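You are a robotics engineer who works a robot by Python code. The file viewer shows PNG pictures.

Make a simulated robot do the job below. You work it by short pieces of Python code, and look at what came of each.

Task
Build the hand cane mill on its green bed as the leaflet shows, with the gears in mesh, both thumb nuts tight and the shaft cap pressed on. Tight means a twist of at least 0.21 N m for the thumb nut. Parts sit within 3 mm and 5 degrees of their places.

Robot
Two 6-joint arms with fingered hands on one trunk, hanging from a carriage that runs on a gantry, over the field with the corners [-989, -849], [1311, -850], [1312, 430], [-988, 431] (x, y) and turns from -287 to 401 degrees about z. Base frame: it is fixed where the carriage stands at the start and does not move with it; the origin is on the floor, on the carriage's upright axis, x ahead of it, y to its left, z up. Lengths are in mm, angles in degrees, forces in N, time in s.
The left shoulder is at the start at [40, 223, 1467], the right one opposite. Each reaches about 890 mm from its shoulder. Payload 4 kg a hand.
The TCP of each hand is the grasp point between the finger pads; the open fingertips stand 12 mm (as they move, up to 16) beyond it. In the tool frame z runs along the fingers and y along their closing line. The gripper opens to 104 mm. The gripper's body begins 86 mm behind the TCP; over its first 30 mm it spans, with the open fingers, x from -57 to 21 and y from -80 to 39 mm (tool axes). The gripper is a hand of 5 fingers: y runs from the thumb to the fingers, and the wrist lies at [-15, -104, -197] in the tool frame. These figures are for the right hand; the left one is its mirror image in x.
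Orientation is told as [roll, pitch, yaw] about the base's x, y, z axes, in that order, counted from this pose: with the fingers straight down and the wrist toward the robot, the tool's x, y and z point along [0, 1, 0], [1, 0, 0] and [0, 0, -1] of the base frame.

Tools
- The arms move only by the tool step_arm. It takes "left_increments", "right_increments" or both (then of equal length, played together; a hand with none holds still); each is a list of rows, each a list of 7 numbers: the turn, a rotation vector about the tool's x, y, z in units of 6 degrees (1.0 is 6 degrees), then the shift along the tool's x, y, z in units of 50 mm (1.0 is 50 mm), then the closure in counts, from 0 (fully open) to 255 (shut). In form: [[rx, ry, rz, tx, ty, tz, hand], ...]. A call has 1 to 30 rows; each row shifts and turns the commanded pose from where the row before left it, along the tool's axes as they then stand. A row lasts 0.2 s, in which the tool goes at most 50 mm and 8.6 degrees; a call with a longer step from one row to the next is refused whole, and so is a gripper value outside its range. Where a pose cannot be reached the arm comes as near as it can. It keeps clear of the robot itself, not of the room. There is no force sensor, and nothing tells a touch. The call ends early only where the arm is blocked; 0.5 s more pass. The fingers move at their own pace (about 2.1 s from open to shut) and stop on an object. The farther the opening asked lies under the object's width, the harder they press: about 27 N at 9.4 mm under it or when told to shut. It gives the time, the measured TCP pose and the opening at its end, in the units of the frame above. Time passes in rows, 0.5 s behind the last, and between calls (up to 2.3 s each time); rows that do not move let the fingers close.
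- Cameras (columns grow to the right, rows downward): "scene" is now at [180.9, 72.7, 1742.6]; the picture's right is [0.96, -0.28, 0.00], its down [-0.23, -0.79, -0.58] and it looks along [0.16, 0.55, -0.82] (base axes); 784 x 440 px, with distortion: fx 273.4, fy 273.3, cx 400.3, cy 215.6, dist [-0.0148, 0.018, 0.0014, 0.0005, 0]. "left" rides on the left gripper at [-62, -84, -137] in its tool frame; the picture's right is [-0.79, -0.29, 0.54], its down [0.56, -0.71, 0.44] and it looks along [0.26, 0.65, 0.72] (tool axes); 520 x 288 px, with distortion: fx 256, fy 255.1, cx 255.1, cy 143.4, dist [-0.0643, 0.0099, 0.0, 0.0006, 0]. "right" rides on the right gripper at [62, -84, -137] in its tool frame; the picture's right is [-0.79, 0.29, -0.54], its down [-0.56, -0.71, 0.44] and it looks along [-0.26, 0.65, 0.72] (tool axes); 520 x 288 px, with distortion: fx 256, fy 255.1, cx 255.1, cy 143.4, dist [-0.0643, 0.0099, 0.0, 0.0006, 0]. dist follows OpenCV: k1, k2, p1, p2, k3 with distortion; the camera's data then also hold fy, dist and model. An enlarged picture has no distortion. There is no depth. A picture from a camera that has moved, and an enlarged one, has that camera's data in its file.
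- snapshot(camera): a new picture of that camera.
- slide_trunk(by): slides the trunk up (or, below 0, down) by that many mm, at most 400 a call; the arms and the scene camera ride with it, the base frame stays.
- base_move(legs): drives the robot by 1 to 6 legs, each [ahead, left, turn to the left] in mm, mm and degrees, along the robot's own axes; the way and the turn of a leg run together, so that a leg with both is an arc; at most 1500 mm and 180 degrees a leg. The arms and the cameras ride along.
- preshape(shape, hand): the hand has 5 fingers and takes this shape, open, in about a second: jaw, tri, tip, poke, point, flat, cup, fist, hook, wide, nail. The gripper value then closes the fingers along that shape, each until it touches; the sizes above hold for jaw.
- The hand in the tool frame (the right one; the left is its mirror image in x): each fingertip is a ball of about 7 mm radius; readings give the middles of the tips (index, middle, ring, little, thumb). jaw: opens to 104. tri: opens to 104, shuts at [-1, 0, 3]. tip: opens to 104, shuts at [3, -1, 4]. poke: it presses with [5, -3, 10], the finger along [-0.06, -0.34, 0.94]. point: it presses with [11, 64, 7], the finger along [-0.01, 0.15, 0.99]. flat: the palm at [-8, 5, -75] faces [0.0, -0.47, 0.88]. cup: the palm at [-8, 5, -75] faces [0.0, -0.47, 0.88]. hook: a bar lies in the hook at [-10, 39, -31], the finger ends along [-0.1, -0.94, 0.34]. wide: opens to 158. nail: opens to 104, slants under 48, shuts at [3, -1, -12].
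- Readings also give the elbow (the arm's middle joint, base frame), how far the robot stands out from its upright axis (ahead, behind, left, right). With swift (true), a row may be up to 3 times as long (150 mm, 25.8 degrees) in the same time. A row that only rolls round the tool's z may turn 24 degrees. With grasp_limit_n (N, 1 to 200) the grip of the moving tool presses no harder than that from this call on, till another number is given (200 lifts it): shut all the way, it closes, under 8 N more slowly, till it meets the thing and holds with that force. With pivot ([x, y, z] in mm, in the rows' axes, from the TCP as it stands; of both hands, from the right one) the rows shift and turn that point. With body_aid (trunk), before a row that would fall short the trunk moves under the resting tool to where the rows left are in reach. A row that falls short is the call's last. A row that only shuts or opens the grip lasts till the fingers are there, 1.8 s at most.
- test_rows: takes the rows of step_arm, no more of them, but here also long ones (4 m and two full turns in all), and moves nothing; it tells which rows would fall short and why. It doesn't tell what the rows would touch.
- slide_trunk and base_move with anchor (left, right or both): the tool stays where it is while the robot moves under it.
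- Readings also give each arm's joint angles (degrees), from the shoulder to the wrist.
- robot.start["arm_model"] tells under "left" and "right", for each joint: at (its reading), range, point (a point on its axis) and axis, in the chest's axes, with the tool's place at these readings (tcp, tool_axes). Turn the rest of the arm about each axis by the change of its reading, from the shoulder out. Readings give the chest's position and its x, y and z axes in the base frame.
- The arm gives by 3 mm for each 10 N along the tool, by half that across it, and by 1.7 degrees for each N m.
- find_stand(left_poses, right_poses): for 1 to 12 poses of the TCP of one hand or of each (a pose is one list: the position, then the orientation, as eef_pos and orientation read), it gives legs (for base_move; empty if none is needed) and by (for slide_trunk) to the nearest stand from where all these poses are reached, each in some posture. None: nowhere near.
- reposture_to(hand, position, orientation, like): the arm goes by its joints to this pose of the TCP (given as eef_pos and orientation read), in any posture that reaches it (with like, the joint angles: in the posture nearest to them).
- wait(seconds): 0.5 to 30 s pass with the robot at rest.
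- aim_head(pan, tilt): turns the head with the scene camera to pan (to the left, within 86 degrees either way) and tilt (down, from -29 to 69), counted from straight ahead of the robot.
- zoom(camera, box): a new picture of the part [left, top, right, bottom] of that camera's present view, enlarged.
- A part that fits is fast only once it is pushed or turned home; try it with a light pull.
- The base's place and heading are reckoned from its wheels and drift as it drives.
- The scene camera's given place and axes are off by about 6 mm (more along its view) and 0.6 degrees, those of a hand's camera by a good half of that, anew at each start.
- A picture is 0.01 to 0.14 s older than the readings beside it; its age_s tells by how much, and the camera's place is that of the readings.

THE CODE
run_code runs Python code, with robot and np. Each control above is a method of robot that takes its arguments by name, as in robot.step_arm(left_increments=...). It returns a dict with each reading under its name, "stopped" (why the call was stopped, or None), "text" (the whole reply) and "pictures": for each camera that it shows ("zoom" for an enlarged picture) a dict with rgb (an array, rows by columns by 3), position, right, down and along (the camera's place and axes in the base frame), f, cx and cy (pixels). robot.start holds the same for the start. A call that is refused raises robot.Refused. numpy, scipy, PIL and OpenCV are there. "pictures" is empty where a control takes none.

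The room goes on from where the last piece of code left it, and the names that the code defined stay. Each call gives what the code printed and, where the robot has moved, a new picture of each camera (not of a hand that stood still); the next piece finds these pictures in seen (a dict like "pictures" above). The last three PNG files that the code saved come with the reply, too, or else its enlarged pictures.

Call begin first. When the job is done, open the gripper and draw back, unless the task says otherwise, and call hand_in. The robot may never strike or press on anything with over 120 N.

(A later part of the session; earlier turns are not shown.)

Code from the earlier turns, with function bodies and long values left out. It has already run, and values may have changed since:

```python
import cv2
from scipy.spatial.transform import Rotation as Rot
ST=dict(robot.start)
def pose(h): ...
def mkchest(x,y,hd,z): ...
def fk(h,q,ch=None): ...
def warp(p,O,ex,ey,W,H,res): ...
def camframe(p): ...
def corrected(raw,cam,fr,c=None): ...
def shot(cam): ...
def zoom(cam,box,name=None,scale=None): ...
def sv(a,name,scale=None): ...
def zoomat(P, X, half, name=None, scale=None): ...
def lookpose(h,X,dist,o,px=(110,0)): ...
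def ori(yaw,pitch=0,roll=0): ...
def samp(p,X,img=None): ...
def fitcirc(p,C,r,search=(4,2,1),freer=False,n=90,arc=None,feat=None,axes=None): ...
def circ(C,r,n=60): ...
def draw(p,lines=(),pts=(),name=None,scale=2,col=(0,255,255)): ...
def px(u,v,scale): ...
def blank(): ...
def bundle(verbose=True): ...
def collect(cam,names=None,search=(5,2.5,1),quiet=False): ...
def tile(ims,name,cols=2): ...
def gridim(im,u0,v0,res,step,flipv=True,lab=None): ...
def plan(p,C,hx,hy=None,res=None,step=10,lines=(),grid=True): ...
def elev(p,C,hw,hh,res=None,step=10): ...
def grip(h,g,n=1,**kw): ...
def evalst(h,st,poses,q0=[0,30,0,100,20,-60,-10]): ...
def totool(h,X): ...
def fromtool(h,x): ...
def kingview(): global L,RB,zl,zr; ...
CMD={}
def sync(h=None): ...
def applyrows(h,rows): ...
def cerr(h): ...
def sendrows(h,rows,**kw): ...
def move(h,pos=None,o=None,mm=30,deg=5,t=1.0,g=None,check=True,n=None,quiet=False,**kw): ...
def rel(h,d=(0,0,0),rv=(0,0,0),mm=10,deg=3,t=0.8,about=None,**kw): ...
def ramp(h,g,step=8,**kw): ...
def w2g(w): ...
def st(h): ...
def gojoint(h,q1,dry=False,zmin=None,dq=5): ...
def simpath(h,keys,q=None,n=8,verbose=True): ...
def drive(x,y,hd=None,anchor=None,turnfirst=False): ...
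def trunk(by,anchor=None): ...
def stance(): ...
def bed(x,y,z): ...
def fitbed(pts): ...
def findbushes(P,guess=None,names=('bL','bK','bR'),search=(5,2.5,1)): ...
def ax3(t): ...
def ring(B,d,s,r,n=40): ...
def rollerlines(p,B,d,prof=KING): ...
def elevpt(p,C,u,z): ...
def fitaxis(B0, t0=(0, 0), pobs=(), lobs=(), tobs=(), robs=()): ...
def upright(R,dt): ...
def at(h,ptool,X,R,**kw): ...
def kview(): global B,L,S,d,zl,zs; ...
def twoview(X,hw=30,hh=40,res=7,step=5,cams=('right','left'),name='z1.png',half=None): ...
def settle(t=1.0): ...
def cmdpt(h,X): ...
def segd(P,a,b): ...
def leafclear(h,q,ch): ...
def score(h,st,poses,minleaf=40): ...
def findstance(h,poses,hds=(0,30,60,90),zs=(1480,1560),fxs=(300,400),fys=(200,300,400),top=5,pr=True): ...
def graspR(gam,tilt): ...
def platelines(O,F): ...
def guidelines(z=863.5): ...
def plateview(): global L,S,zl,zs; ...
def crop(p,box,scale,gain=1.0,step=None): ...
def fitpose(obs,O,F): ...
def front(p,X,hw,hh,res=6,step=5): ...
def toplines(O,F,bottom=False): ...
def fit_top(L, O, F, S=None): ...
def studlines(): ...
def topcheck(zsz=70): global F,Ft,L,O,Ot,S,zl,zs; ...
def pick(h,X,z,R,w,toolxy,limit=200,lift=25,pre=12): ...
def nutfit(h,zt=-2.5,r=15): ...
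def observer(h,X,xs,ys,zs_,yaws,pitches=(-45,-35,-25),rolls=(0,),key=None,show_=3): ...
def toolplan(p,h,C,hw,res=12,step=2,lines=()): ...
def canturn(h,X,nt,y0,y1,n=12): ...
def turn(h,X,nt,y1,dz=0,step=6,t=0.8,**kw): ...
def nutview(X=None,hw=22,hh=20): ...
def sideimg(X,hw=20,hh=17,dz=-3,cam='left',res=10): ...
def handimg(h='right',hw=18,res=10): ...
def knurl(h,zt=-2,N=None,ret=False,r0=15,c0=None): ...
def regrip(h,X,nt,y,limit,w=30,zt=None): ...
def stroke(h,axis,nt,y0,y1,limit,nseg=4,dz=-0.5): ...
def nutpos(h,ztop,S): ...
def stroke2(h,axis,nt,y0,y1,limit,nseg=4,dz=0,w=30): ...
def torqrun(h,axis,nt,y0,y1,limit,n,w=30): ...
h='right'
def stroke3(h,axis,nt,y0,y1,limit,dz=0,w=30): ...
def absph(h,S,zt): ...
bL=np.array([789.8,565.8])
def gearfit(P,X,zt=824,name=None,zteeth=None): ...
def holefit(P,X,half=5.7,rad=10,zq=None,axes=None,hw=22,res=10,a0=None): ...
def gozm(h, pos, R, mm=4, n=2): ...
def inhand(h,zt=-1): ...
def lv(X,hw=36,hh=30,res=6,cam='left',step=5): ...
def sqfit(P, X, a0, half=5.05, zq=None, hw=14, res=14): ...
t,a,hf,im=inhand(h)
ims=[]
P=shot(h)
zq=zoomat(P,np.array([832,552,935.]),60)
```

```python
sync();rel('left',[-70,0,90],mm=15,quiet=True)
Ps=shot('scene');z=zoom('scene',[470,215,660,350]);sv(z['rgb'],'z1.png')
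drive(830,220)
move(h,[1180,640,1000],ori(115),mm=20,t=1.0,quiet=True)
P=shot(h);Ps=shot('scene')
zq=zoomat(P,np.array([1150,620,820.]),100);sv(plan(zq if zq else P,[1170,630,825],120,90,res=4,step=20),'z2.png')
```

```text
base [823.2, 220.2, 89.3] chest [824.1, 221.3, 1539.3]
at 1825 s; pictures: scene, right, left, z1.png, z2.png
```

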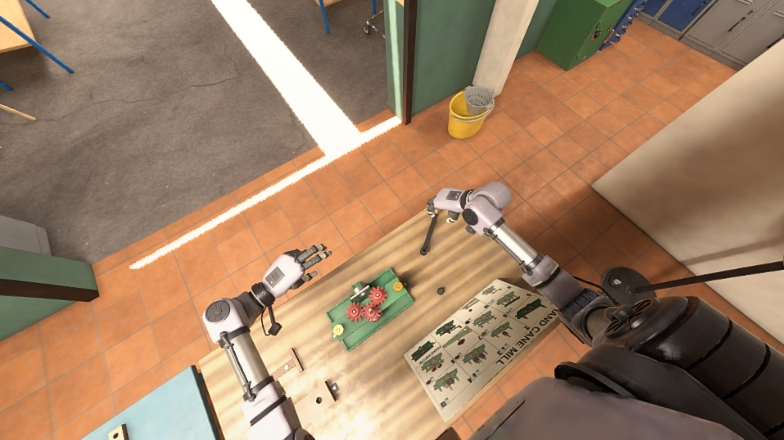

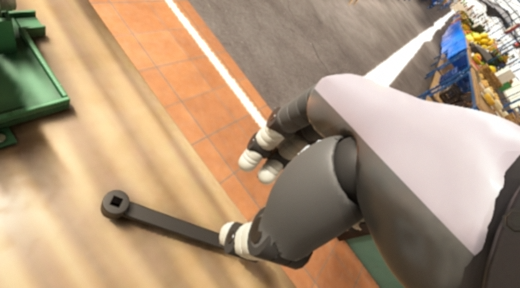

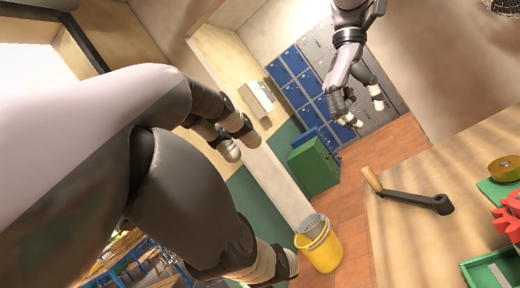

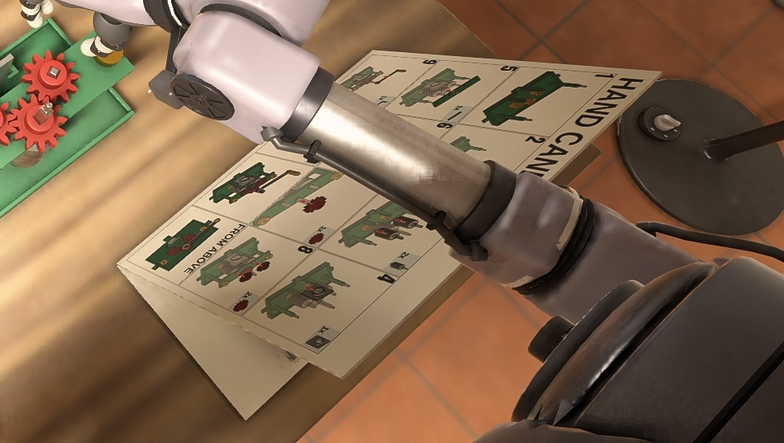

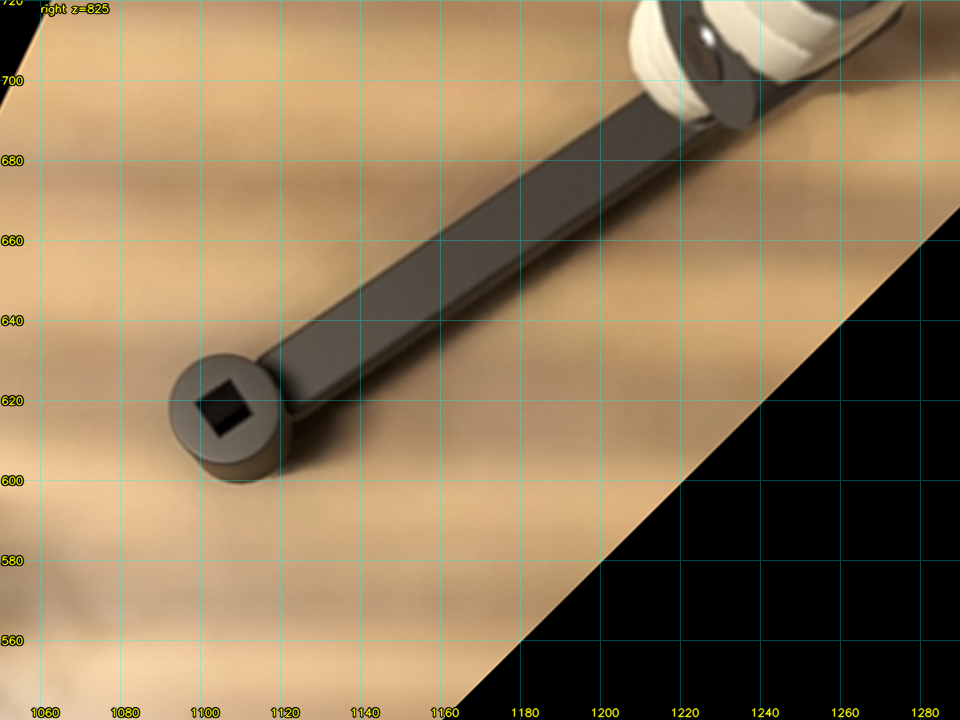

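```python
Pl=shot('left');z=zoom('left',[345,150,475,230]);sv(cv2.resize(z['rgb'],None,fx=2,fy=2,interpolation=cv2.INTER_CUBIC),'z1.png');zl=z
Ps=shot('scene');zs1=zoom('scene',[425,270,545,350])
O=np.array([1255,385,803.]);e1=np.array([-1.,0,0]);e2=np.array([0,224-385,1055-803.]);e2/=np.linalg.norm(e2)
im,m=warp(zs1,O+e2*150,e1,-e2,320,150,3.6);sv(im,'z2.png')
zs2=zoom('scene',[400,310,480,380]);im,m=warp(zs2,O+e2*130+e1*200,e1,-e2,220,130,4.5);sv(im,'z3.png')
```

```text
at 1825 s; pictures: z1.png, z2.png, z3.png
```

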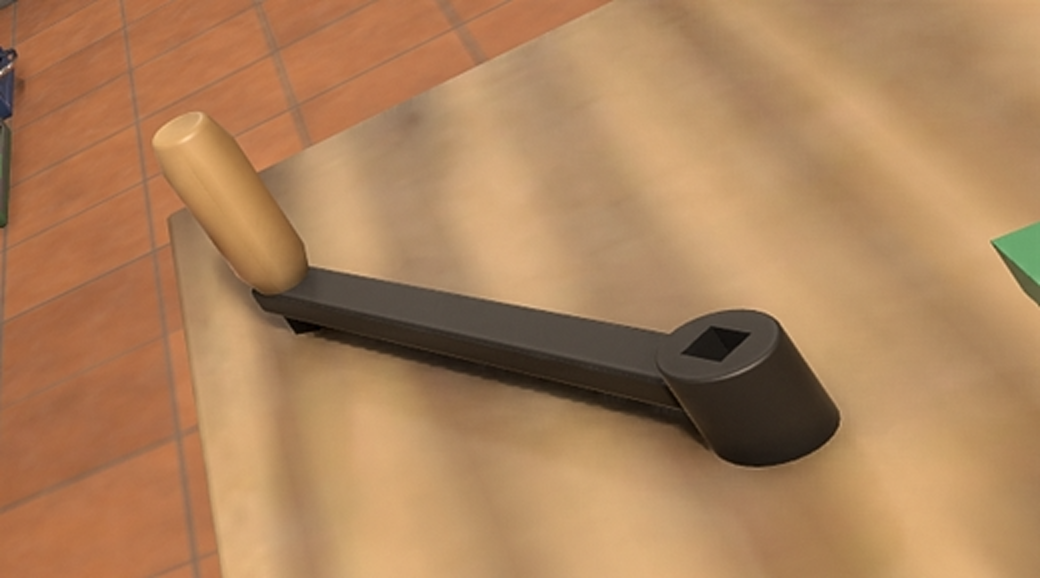

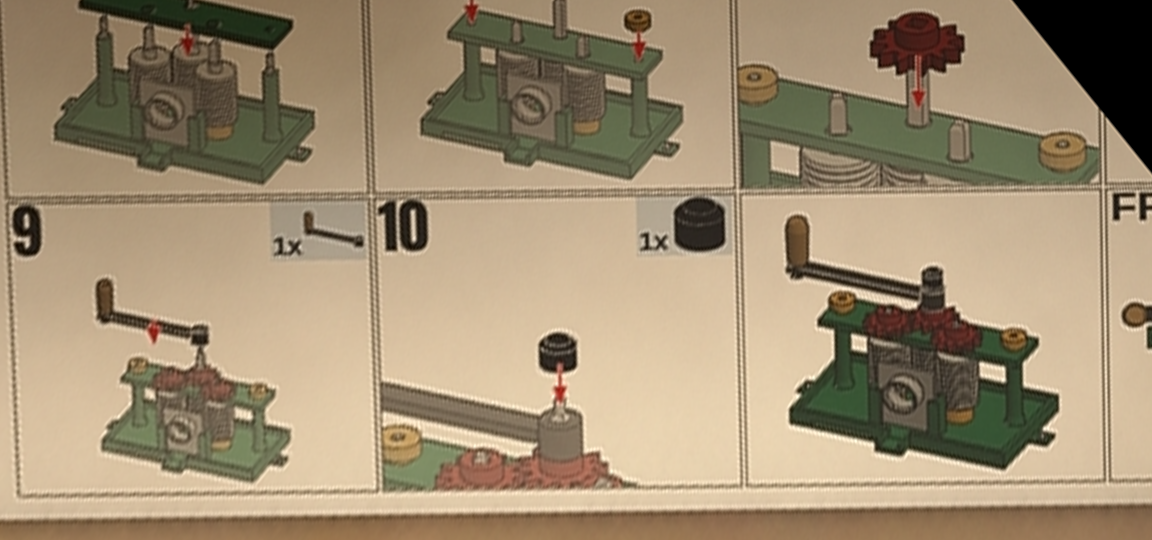

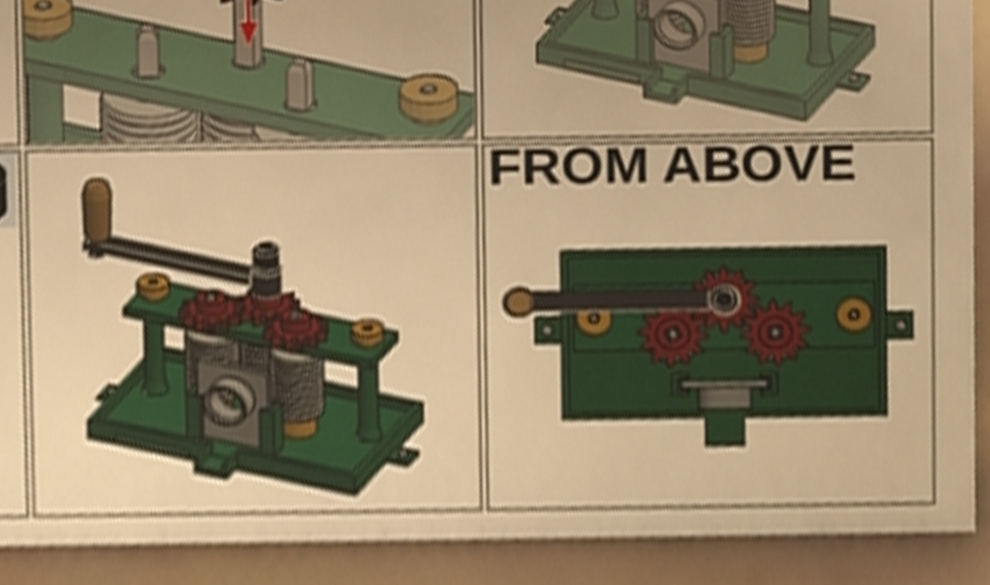

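```python
ramp(h,w2g(40),10)
move(h,[1170,657,900],ori(123),mm=15,t=1.0,quiet=True)
P=shot(h);Pl=shot('left')
H0=np.array([1106,617,828.])
zr=zoomat(P,H0,26);zl=zoomat(Pl,H0,30)
ims=[plan(zr,H0,22,res=11,step=5),plan(zl,H0,22,res=11,step=5)]
tile(ims,'z1.png',2)
zl2=zoomat(Pl,np.array([1180,660,835.]),70)
e=np.array([np.cos(np.radians(33)),np.sin(np.radians(33)),0])
print(P['position'],Pl['position'])
sv(crop(zr,H0,1) if False else zr['rgb'],'z2.png');sv(zl2['rgb'],'z3.png')
```

```text
[1166.3  554.3 1042.1] [ 648.9  622.5 1109.5]
at 1829 s; pictures: scene, right, z1.png, z2.png, z3.png
```

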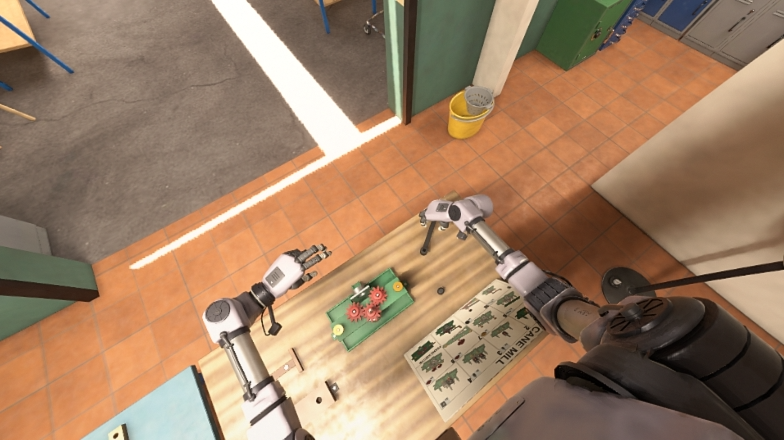

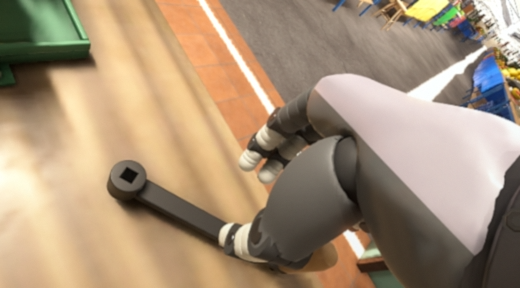

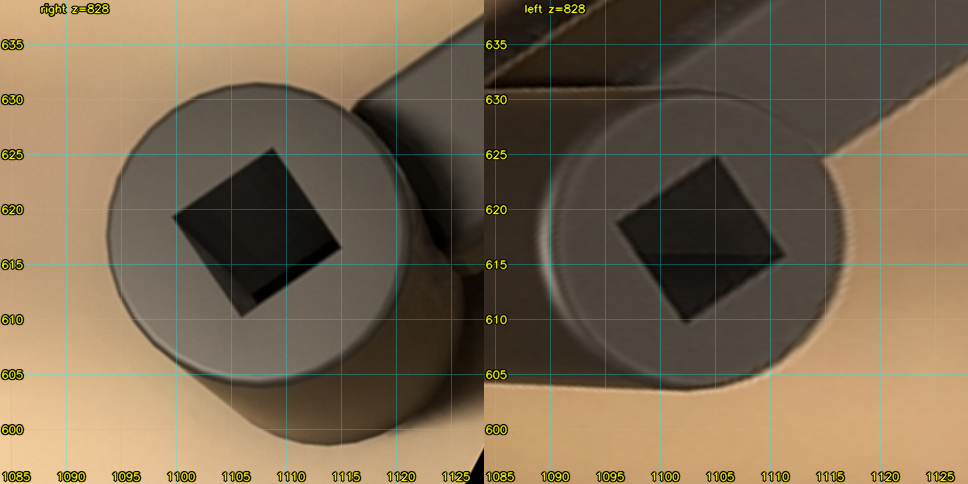

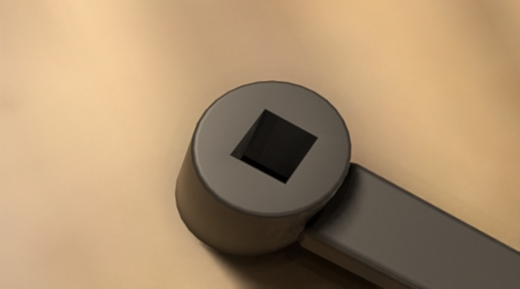

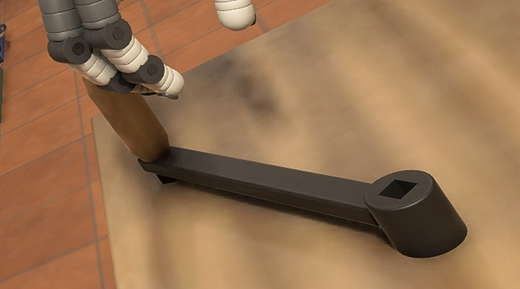

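```python
HC=np.array([1106.8,618.5,826.]);aC=34.2
ex=np.array([np.cos(np.radians(aC)),np.sin(np.radians(aC)),0]);ey=np.array([-ex[1],ex[0],0]);ez=np.array([0,0,1.])
zr2=zoomat(P,HC+ex*55-ez*8,60)
ims=[]
for p in (zr2,zl2):
    O=HC-ex*20+ey*25;O[2]=820;im,m=warp(p,O,ex,-ey,200,50,6);ims.append(gridim(im,-20,25,6,10,lab=p['cam']+' z820'))
O=HC-ex*20+ey*8;O[2]=890;im,m=warp(zl2,O,ex,-ez,200,95,6);ims.append(gridim(im,-20,890,6,10,lab='left, plane y=+8'))
sv(np.vstack(ims),'z1.png')
```

```text
at 1829 s; pictures: z1.png
```

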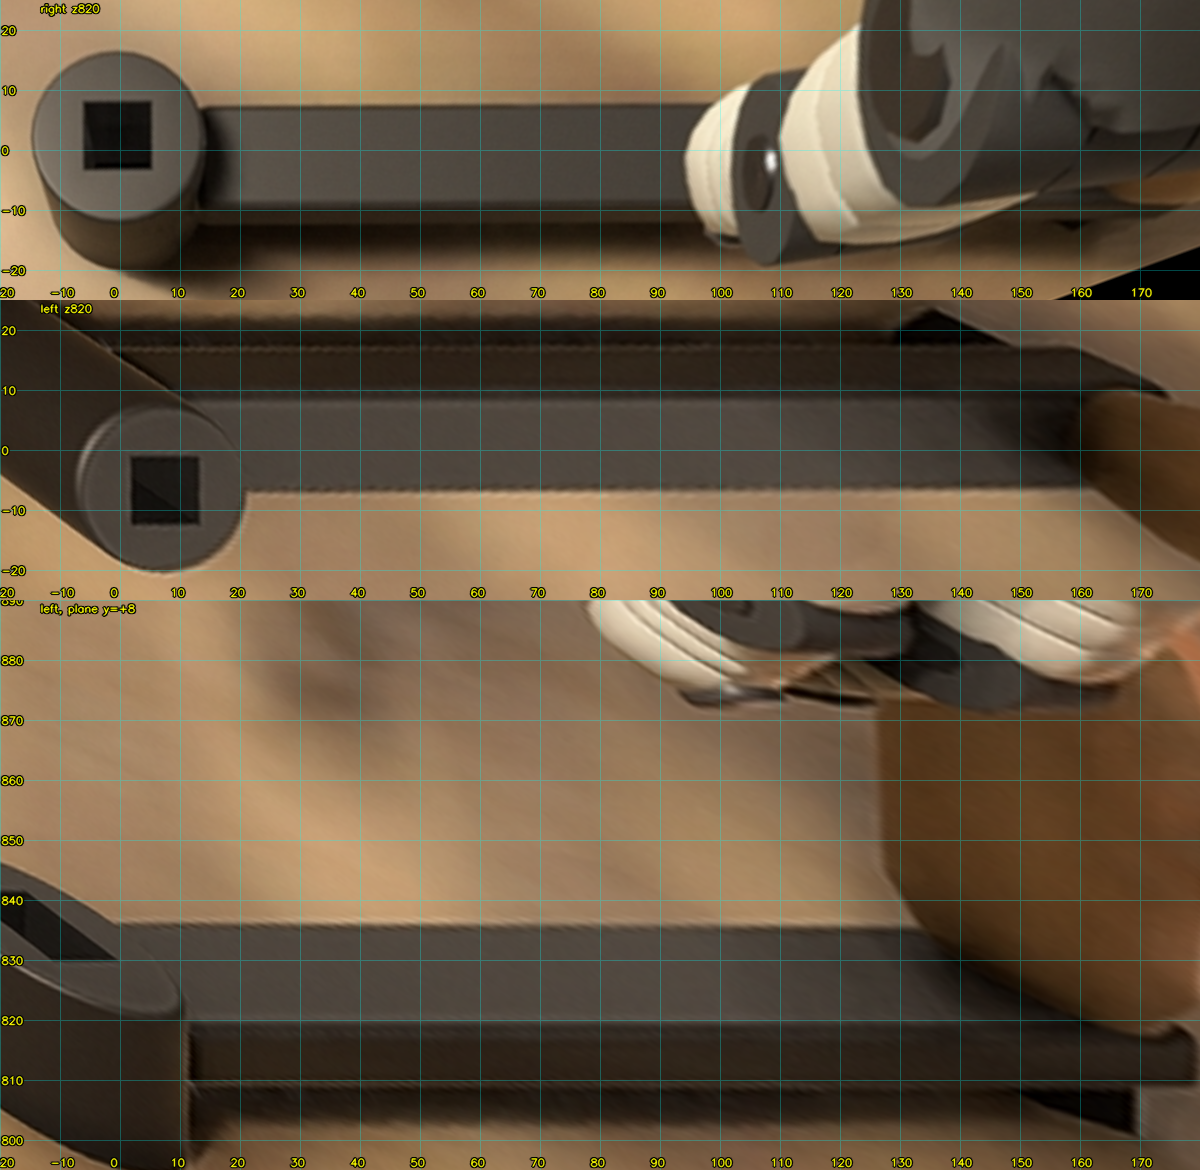

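```python
R=ori(124.35);GC=HC+ex*85
print(score('right',stance(),[(np.r_[GC[:2],900],R),(np.r_[GC[:2],816],R)])[0])
ramp(h,w2g(36),10)
move(h,[GC[0],GC[1],900],R,mm=10,t=0,quiet=True)
gozm(h,[GC[0],GC[1],835],R,mm=6);st(h)
def crankview(zt=None):
    P=shot(h);X=fromtool(h,[85,0,-9]) if zt is None else np.r_[fromtool(h,[85,0,0])[:2],zt]
    C,a,hf,im=holefit(P,X,half=5.5,rad=6);return C,a,hf,im
C,a,hf,im=crankview(826);print(C,a,hf,totool(h,C))
tile([im,lv(np.r_[GC[:2],825],hw=60,hh=35,res=6)],'z1.png',2)
```

```text
17.55
right [1177.0, 665.3, 835.6] [0.2, -0.1, 124.2] w 33.8 err [-0.1 -1.   0.6] [-0.   0.2 -0.1] tips [[8.1, 25.0, 4.1], [-10.4, 25.0, 4.2], [-0.2, -26.6, 2.9]]
[1106.   619.4  826. ] 34.50545188417871 5.621926485586318 [84.5  1.9  9.9]
at 1833 s; pictures: scene, right, z1.png
```

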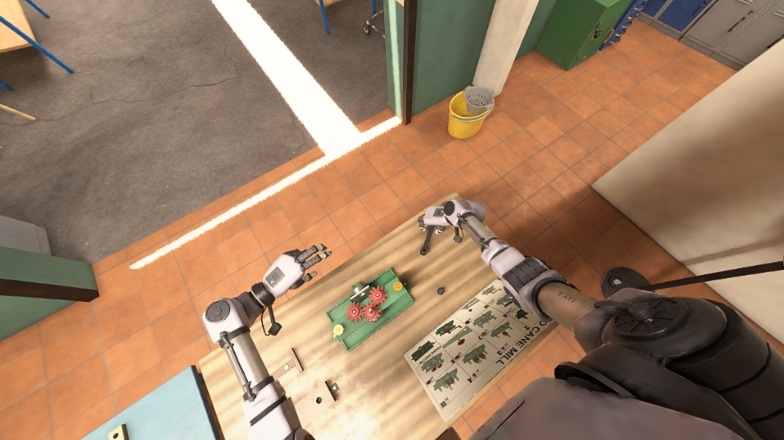

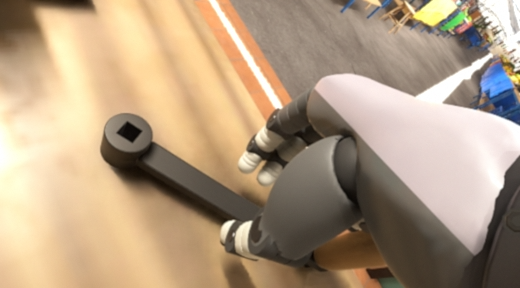

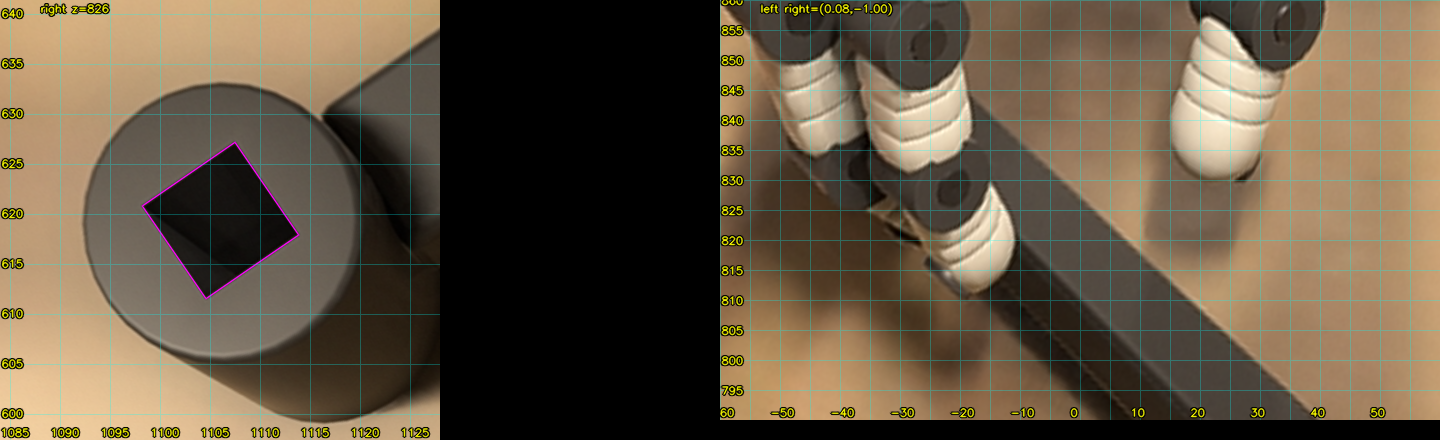

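```python
rel(h,R@np.array([0,0.5,0])+[0,0,-19],mm=3,t=.8,quiet=True);st(h)
ramp(h,w2g(16+5),8);ramp(h,w2g(16-6),3,grasp_limit_n=20);grip(h,255,4,grasp_limit_n=20);settle(.5);st(h)
C,a,hf,im0=crankview(826);print(C,a,hf,totool(h,C))
rel(h,[0,0,15],mm=3,t=1.0,quiet=True);st(h)
C,a,hf,im=crankview(841);print(C,a,hf,totool(h,C))
Pl=shot('left');zl2=zoomat(Pl,np.array([1180,660,845.]),70)
O=HC-ex*20+ey*8;O[2]=870;im2,m=warp(zl2,O,ex,-ez,200,70,4.4)
sv(np.vstack([np.hstack([im0,im]),gridim(im2,-20,870,4.4,10,lab='left, plane y=+8')]),'z1.png')
```

```text
right [1174.5, 665.2, 815.9] [0.2, -0.1, 124.2] w 33.8 err [-2.3 -1.5 -0.1] [-0.   0.2 -0.1] tips [[8.1, 25.0, 4.1], [-10.4, 25.0, 4.2], [-0.2, -26.6, 2.9]]
right [1174.4, 664.9, 815.6] [0.3, -0.1, 124.2] w 12.2 err [-2.4 -1.8 -0.4] [-0.1  0.3 -0.1] tips [[7.9, 12.8, 4.0], [-10.0, 14.0, 4.0], [-0.2, -13.5, 2.7]]
[1105.1  620.   826. ] 33.84122498759098 5.619134915950768 [ 82.6   1.8 -10. ]
right [1173.9, 666.3, 831.0] [0.4, -0.1, 124.2] w 12.4 err [-2.9 -0.4 -0. ] [-0.1  0.4 -0.1] tips [[7.9, 12.8, 4.0], [-10.0, 14.0, 4.0], [-0.2, -13.5, 2.7]]
[1103.6  611.7  841. ] 48.71890955974733 5.141880229796527 [88.9 -5.6 -9.4]
at 1845 s; pictures: scene, right, z1.png
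```

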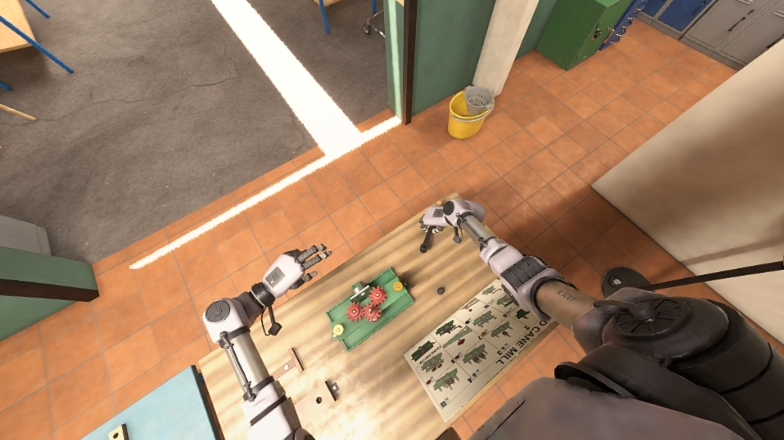

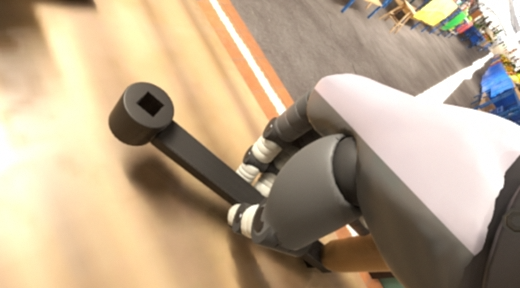

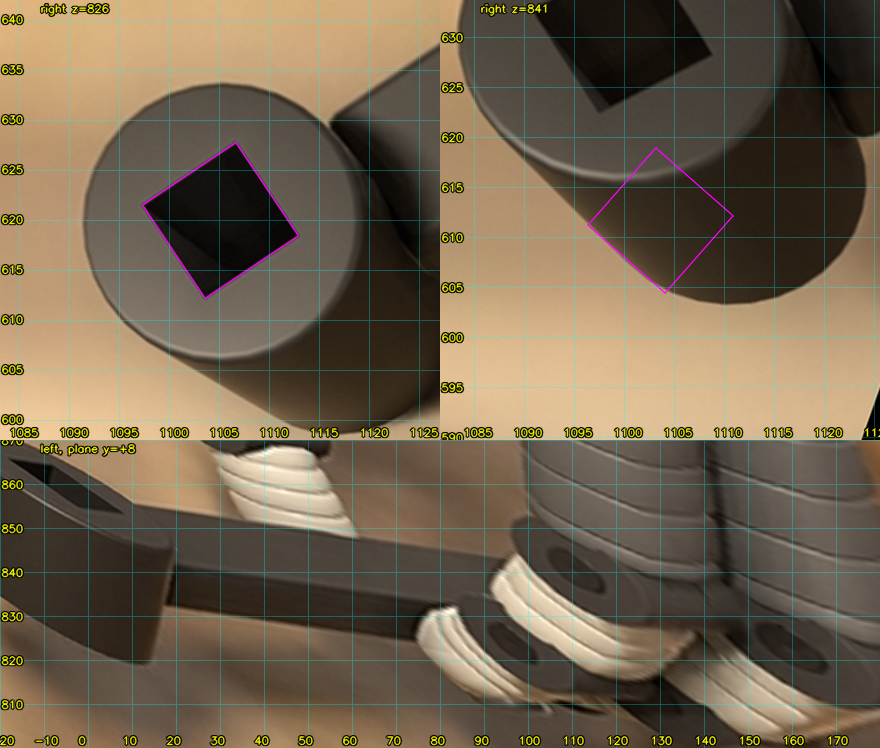

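```python
def crankside(zc=845):
    Pl=shot('left');zl2=zoomat(Pl,np.array([1180,660,zc]),75)
    O=HC-ex*20+ey*8;O[2]=zc+25;im2,m=warp(zl2,O,ex,-ez,200,70,4.4);return gridim(im2,-20,zc+25,4.4,10,lab='left, plane y=+8')
settle(3);i1=crankside()
rel(h,[0,0,-15],mm=2,t=.5,quiet=True);i2=crankside(830)
ramp(h,w2g(34),6);settle(.5);st(h)
rel(h,[0,0,75],mm=8,t=.3,quiet=True)
move(h,[1250,690,935],R,mm=10,t=1.0,quiet=True)
sv(np.vstack([i1,i2]),'z1.png')
P=shot(h);Pl=shot('left');X=HC+ex*168;X[2]=850
zr=zoomat(P,X,50);zl=zoomat(Pl,X,50)
tile([elev(zr or P,X,30,50,res=7,step=5),elev(zl,X,30,50,res=7,step=5)],'z2.png',2);print(X)
```

```text
right [1175.7, 667.6, 815.7] [0.2, -0.1, 124.3] w 32.9 err [-1.1  0.9 -0.3] [-0.   0.2 -0. ] tips [[8.3, 23.8, 4.3], [-9.3, 24.3, 3.9], [-0.1, -25.2, 2.6]]
[1245.7  712.9  850. ]
at 1860 s; pictures: scene, right, z1.png, z2.png
```

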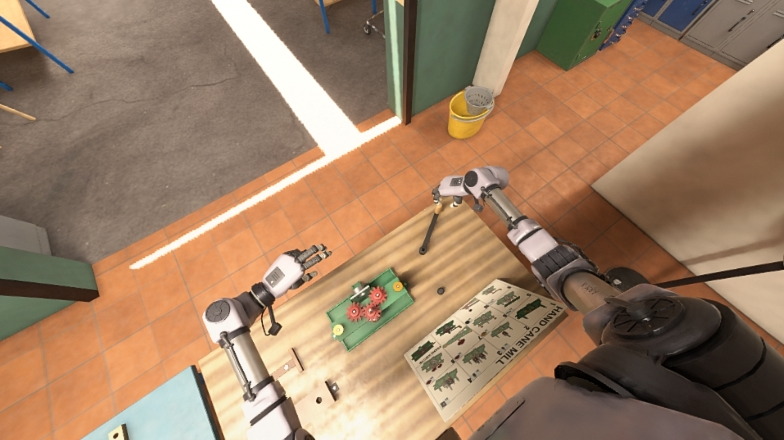

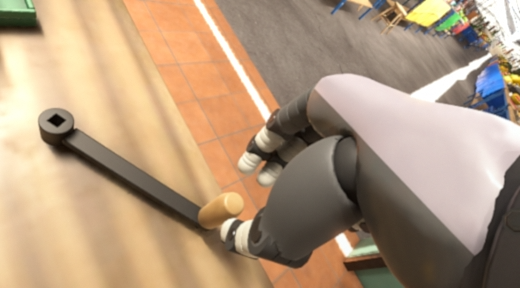

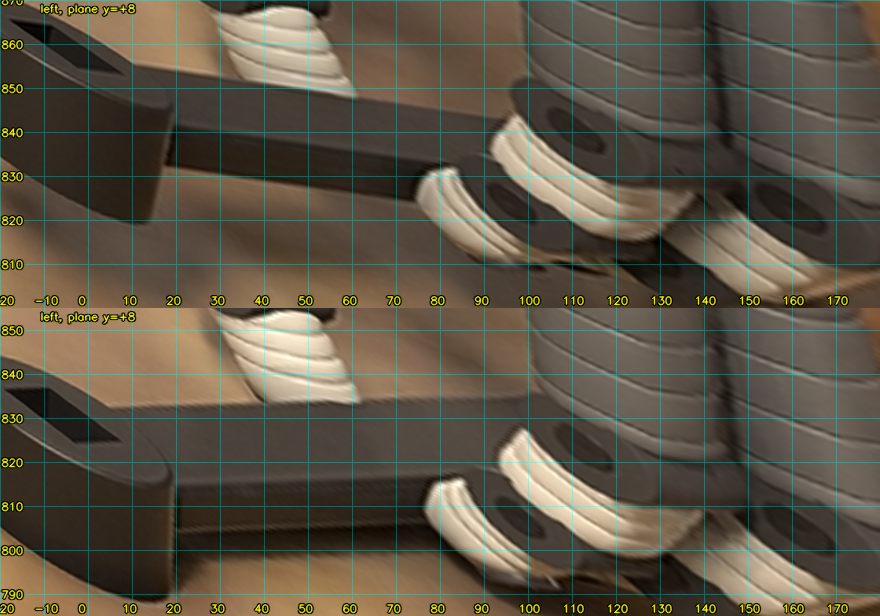

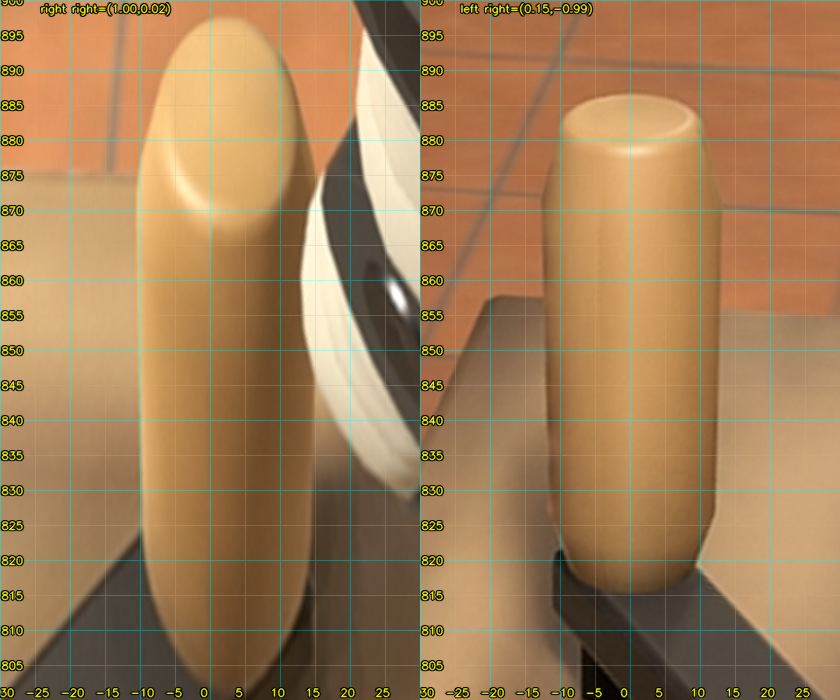

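```python
print([k for k in ST if 'right' in k])
print([ (k,ST[k]) for k in ST if 'right' in k and 'tip' in k])
move(h,[1100,600,1030],ori(150),mm=15,t=0,quiet=True)
move(h,[1050,600,1080],ori(178),mm=15,t=1.0,quiet=True)
Pl=shot('left');X=fromtool(h,[-15,0,-40]);zl=zoomat(Pl,X,65)
p0,R0=pose(h)
O=p0+R0@np.array([-80,15,-100]);im,m=warp(zl or Pl,O,R0[:,0],R0[:,2],120,120,6);sv(gridim(im,-80,100,6,10,lab='tool x / -z at y=15'),'z1.png')
print(totool(h,Pl['position']))
```

```text
['right_eef_pos', 'right_orientation', 'right_width', 'right_shape', 'right_fingertips', 'right_joint angles', 'right_elbow', "right joints allow a turn about the tool's z of", 'right hand out of reach, approached as far as the arm can']
[('right_fingertips', [[8.3, 23.8, 4.3], [-9.3, 24.3, 3.9], [-25.0, -7.4, -54.9], [-42.0, -10.3, -61.5], [-0.1, -25.2, 2.6]])]
[  -8.9 -398.9  -29.7]
at 1866 s; pictures: scene, right, z1.png
```

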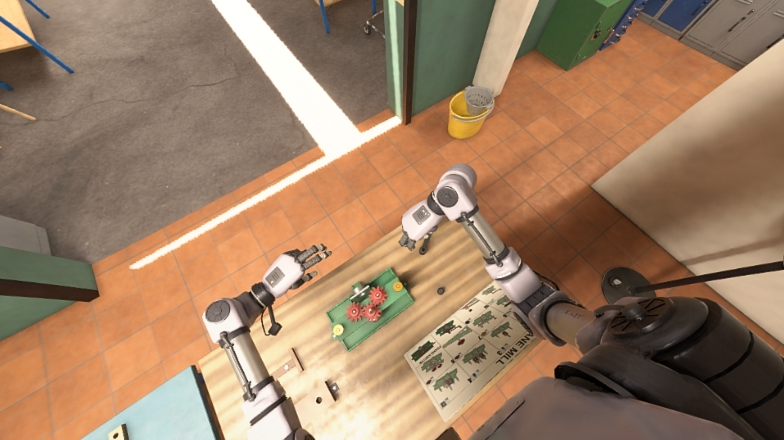

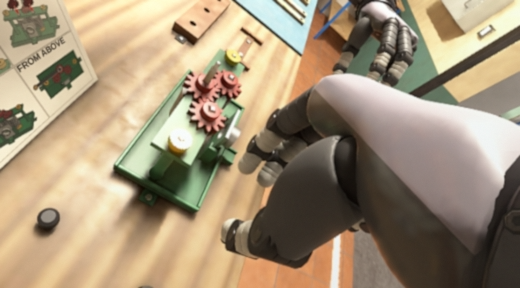

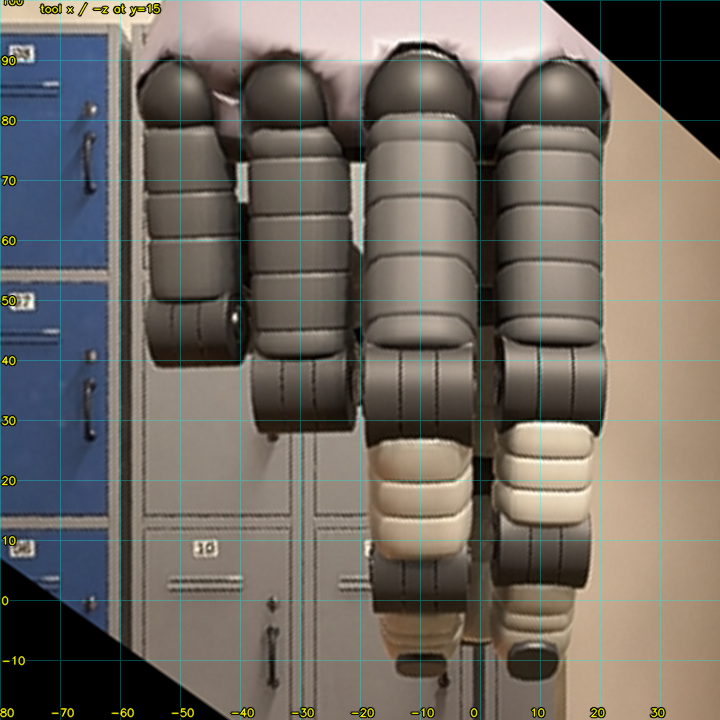

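```python
def Ry(a): return Rot.from_rotvec([0,np.radians(a),0]).as_matrix()
move(h,[1150,640,1000],ori(122),mm=15,t=0,quiet=True)
move(h,[1170,657,925],ori(122),mm=15,t=1.0,quiet=True)
P=shot(h);C,a,hf,im=holefit(P,HC,half=5.5,rad=8);print(C,a,hf)
HC=C.copy();aC=a
ex=np.array([np.cos(np.radians(aC)),np.sin(np.radians(aC)),0]);ey=np.array([-ex[1],ex[0],0])
zr2=zoomat(P,HC+ex*55-ez*8,60);O=HC-ex*20+ey*20;O[2]=819;im2,m=warp(zr2,O,ex,-ey,160,40,7);sv(gridim(im2,-20,20,7,10,lab='z819'),'z1.png')
RL=ori(aC+90)@Ry(-13);GC=HC+ex*110
print(score('right',stance(),[(np.r_[GC[:2],900],RL),(np.r_[GC[:2],816],RL)])[0])
for s in [(600,195,90,1540),(640,195,90,1540),(680,195,90,1540),(620,150,90,1540)]:
    print(s,round(score('right',s,[(np.array([942,536,1030.]),ori(90)@Ry(-13)),(np.array([942,536,955.]),ori(90)@Ry(-13))])[0]))
```

```text
1 [  -7.7  -23.     0.   104.3  -63.1  -93.4 -172. ] 351.4 [ 913.   248.6 1222.1]
2 [  -0.3  -23.     0.    95.1  -59.7 -104.  -172. ] 306.3 [ 913.3  289.4 1223.1]
3 [   4.4  -18.5    0.    89.8  -53.2 -110.  -172. ] 275.4 [ 938.4  316.  1217.1]
4 [   8.7  -14.3    0.    84.4  -46.  -114.3 -172. ] 243.6 [ 963.3  340.8 1214.9]
5 [  13.    -9.7    0.    79.   -36.2 -115.  -172. ] 209.5 [ 990.4  365.9 1216.3]
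6 [  16.8   -5.9    0.    73.   -27.7 -115.  -172. ] 176.8 [1013.1  388.3 1221.2]
7 [  20.5   -2.7    0.    66.5  -20.4 -115.  -172. ] 145.6 [1032.2  408.8 1228.7]
Traceback (most recent call last):
  File "code194", line 2, in <module>
    move(h,[1150,640,1000],ori(122),mm=15,t=0,quiet=True)
    ~~~~^^^^^^^^^^^^^^^^^^^^^^^^^^^^^^^^^^^^^^^^^^^^^^^^^
  File "code44", line 27, in move
    checkpath(h,p1,Rb,True);raise RuntimeError('path not ok')
                            ^^^^^^^^^^^^^^^^^^^^^^^^^^^^^^^^^
RuntimeError: path not ok
at 1866 s; pictures: none, as the robot has not moved
```

```python
st(h);print(ST['right_joint angles'],CMD[h][0],stance())
print([ (j['range']) for j in robot.start['arm_model']['right']['joints']] if 'joints' in robot.start['arm_model']['right'] else robot.start['arm_model']['right'].keys())
p0,R0=pose(h);print(fk(h,np.array(ST['right_joint angles']),mkchest(*stance()))[0],p0)
```

```text
right [1047.3, 600.8, 1079.8] [0.0, -0.2, 177.8] w 32.9 err [-2.7  0.8 -0.2] [  0.    0.  177.6] tips [[8.3, 23.8, 4.3], [-9.3, 24.3, 3.9], [-0.1, -25.2, 2.6]]
[1.5, 13.8, 0.0, 114.4, 53.7, -105.2, -68.1] [1050.  600. 1080.] (824.3, 221.4, 89.3, 1540.0)
dict_keys(['at', 'range', 'point', 'axis', 'slides', 'tcp', 'tool_axes'])
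[1051.2  598.6 1079.6] [1047.3  600.8 1079.8]
at 1866 s; pictures: none, as the robot has not moved
```

```python
R0=np.array([[0,1,0],[1,0,0],[0,0,-1.]])
st(h);st('left');print(ori(90).round(2))
```

```text
right [1047.3, 600.8, 1079.8] [0.0, -0.2, 177.8] w 32.9 err [-2.7  0.8 -0.2] [ 0.   0.2 -0.2] tips [[8.3, 23.8, 4.3], [-9.3, 24.3, 3.9], [-0.1, -25.2, 2.6]]
left [789.3, 707.9, 1075.0] [-0.1, -44.9, 10.3] w 75.2 err [-0.1  0.   0. ] [0. 0. 0.] tips [[-10.1, 43.7, 4.1], [9.4, 43.2, 4.5], [-0.4, -45.1, 2.9]]
[[-1.  0.  0.]
 [ 0.  1.  0.]
 [ 0.  0. -1.]]
at 1866 s; pictures: none, as the robot has not moved
```

```python
def Ry(a): return Rot.from_rotvec([0,np.radians(a),0]).as_matrix()
sync(h)
move(h,[1150,640,1000],ori(122),mm=15,t=0,quiet=True)
move(h,[1170,657,925],ori(122),mm=15,t=1.0,quiet=True)
P=shot(h);C,a,hf,im=holefit(P,HC,half=5.5,rad=8);print(C,a,hf)
HC=C.copy();aC=a
ex=np.array([np.cos(np.radians(aC)),np.sin(np.radians(aC)),0]);ey=np.array([-ex[1],ex[0],0])
zr2=zoomat(P,HC+ex*55-ez*8,60);O=HC-ex*20+ey*20;O[2]=819;im2,m=warp(zr2,O,ex,-ey,160,40,7);sv(gridim(im2,-20,20,7,10,lab='z819'),'z1.png')
RL=ori(aC+90)@Ry(-13);GC=HC+ex*110
print(score('right',stance(),[(np.r_[GC[:2],900],RL),(np.r_[GC[:2],816],RL)])[0])
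for s in [(600,195,90,1540),(640,195,90,1540),(680,195,90,1540),(620,150,90,1540)]:
    print(s,round(score('right',s,[(np.array([942,536,1030.]),ori(90)@Ry(-13)),(np.array([942,536,955.]),ori(90)@Ry(-13))])[0]))
```

```text
[1104.8  622.3  826. ] 32.78426339002232 5.606413556435952
18.45
(600, 195, 90, 1540) 25
(640, 195, 90, 1540) 20
(680, 195, 90, 1540) 9
(620, 150, 90, 1540) 24
at 1872 s; pictures: scene, right, z1.png
```

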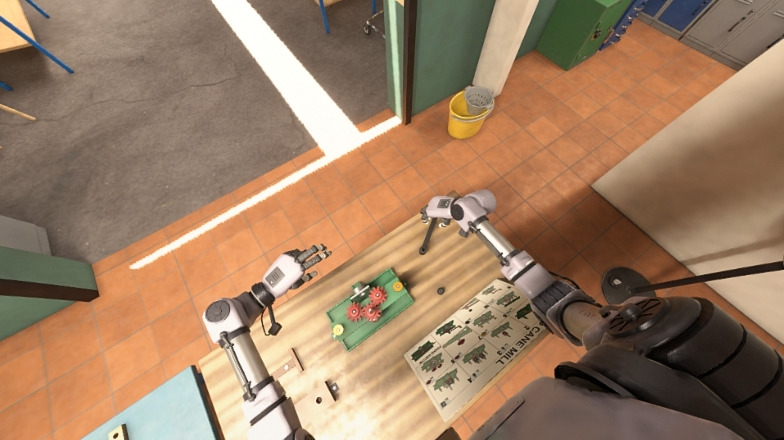

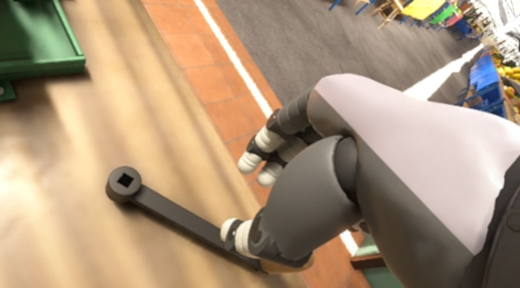

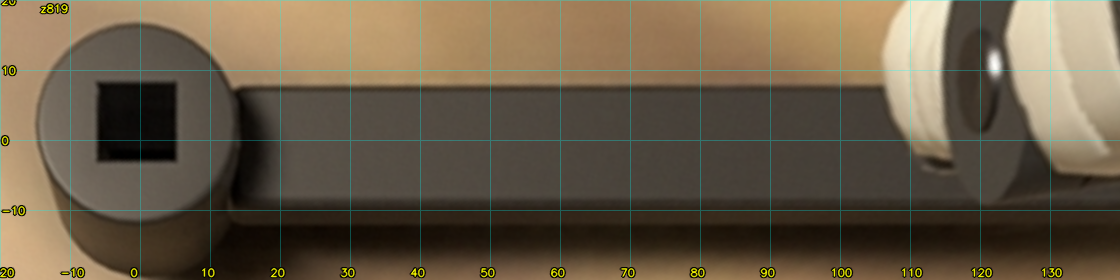

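```python
tip=np.array([0,0,3.5])
def cp(s,z): return np.r_[(HC+ex*s-ey*0.4)[:2],z]
at(h,tip,cp(92,920),RL,mm=10,t=0,quiet=True)
gozm(h,cp(92,835)-RL@tip,RL,mm=8)
at(h,tip,cp(95,814),RL,mm=3,t=.6,quiet=True);st(h)
at(h,tip,cp(110,814),RL,mm=2,t=.8,quiet=True);st(h)
P=shot(h);C,a,hf,im=holefit(P,HC,half=5.5,rad=8);print(C,a,hf,totool(h,C))
i1=crankside(830);sv(i1,'z1.png')
z=zoom('right',[190,130,400,288]);sv(z['rgb'],'z2.png')
```

```text
right [1185.3, 673.3, 819.1] [-13.2, 0.4, 122.6] w 32.9 err [1.1 0.3 1.7] [-0.2 -0.4 -0.2] tips [[8.3, 23.8, 4.3], [-9.3, 24.3, 3.9], [-0.1, -25.2, 2.6]]
right [1196.7, 681.6, 818.0] [-13.2, 0.4, 122.6] w 32.9 err [-0.2  0.5  0.6] [-0.2 -0.4 -0.2] tips [[8.3, 23.8, 4.3], [-9.3, 24.3, 3.9], [-0.1, -25.2, 2.6]]
[1103.5  622.1  826. ] 32.623681926886505 5.632186403076669 [105.8   0.  -33. ]
at 1883 s; pictures: scene, right, z1.png, z2.png
```

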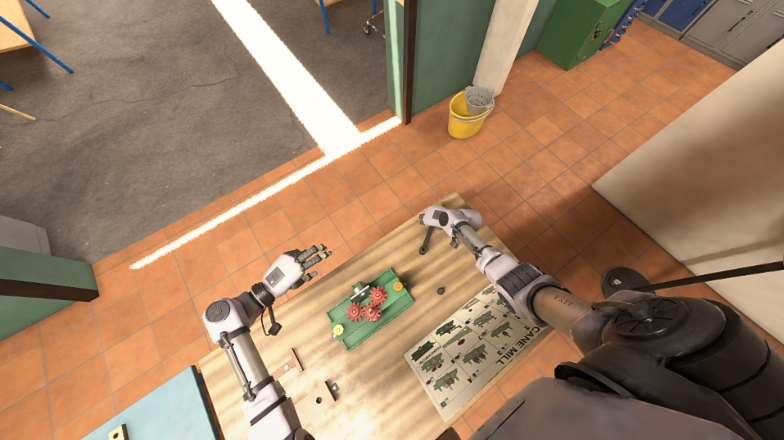

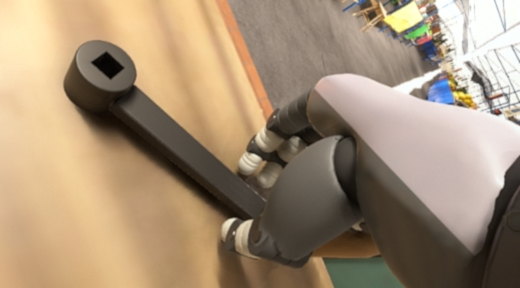

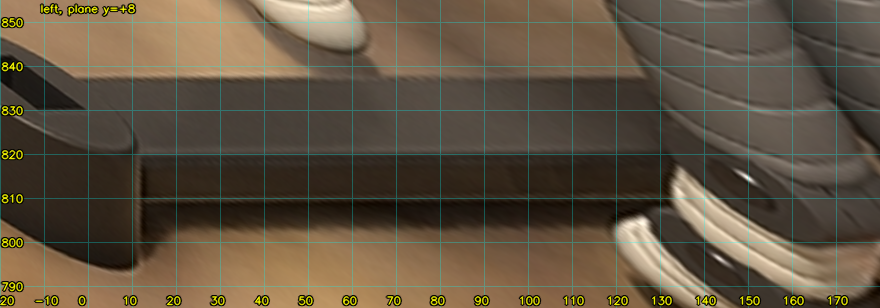

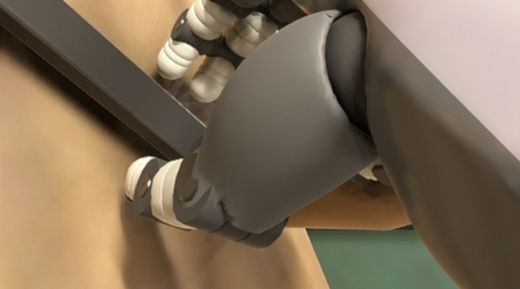

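```python
rel(h,[0,0,-1.4]-ey*0.8,mm=2,t=.3,quiet=True)
ramp(h,w2g(16+5),8);ramp(h,w2g(16-6),3,grasp_limit_n=24);grip(h,255,4,grasp_limit_n=24);settle(.5);st(h)
P=shot(h);C,a,hf,im=holefit(P,HC,half=5.5,rad=8);print(C,a,hf,totool(h,C));ht0=totool(h,C)
i0=crankside(830)
rel(h,[0,0,12],mm=2,t=1.0,quiet=True);st(h)
P=shot(h);C,a,hf,im=holefit(P,fromtool(h,ht0),half=5.5,rad=12);print(C,a,hf,totool(h,C))
i1=crankside(842);sv(np.vstack([i0,i1]),'z1.png');sv(im,'z2.png')
```

```text
right [1199.5, 681.4, 817.7] [-13.1, 0.3, 122.7] w 13.6 err [2.2 0.9 1.7] [-0.2 -0.2 -0.1] tips [[6.9, 14.1, 3.4], [-10.3, 14.0, 3.2], [1.2, -12.6, 1.7]]
[1103.5  621.6  826. ] 32.76315677250392 5.649404543132219 [108.3   1.5 -33.7]
right [1196.9, 680.5, 829.0] [-13.2, 0.4, 122.6] w 13.5 err [-0.4  0.   1. ] [-0.2 -0.4 -0.2] tips [[6.9, 14.1, 3.4], [-10.3, 14.0, 3.2], [1.2, -12.6, 1.7]]
[1104.   620.4  837.1] 32.63363659938446 5.413345293449853 [105.9  -0.6 -33.2]
at 1892 s; pictures: scene, right, z1.png, z2.png
```

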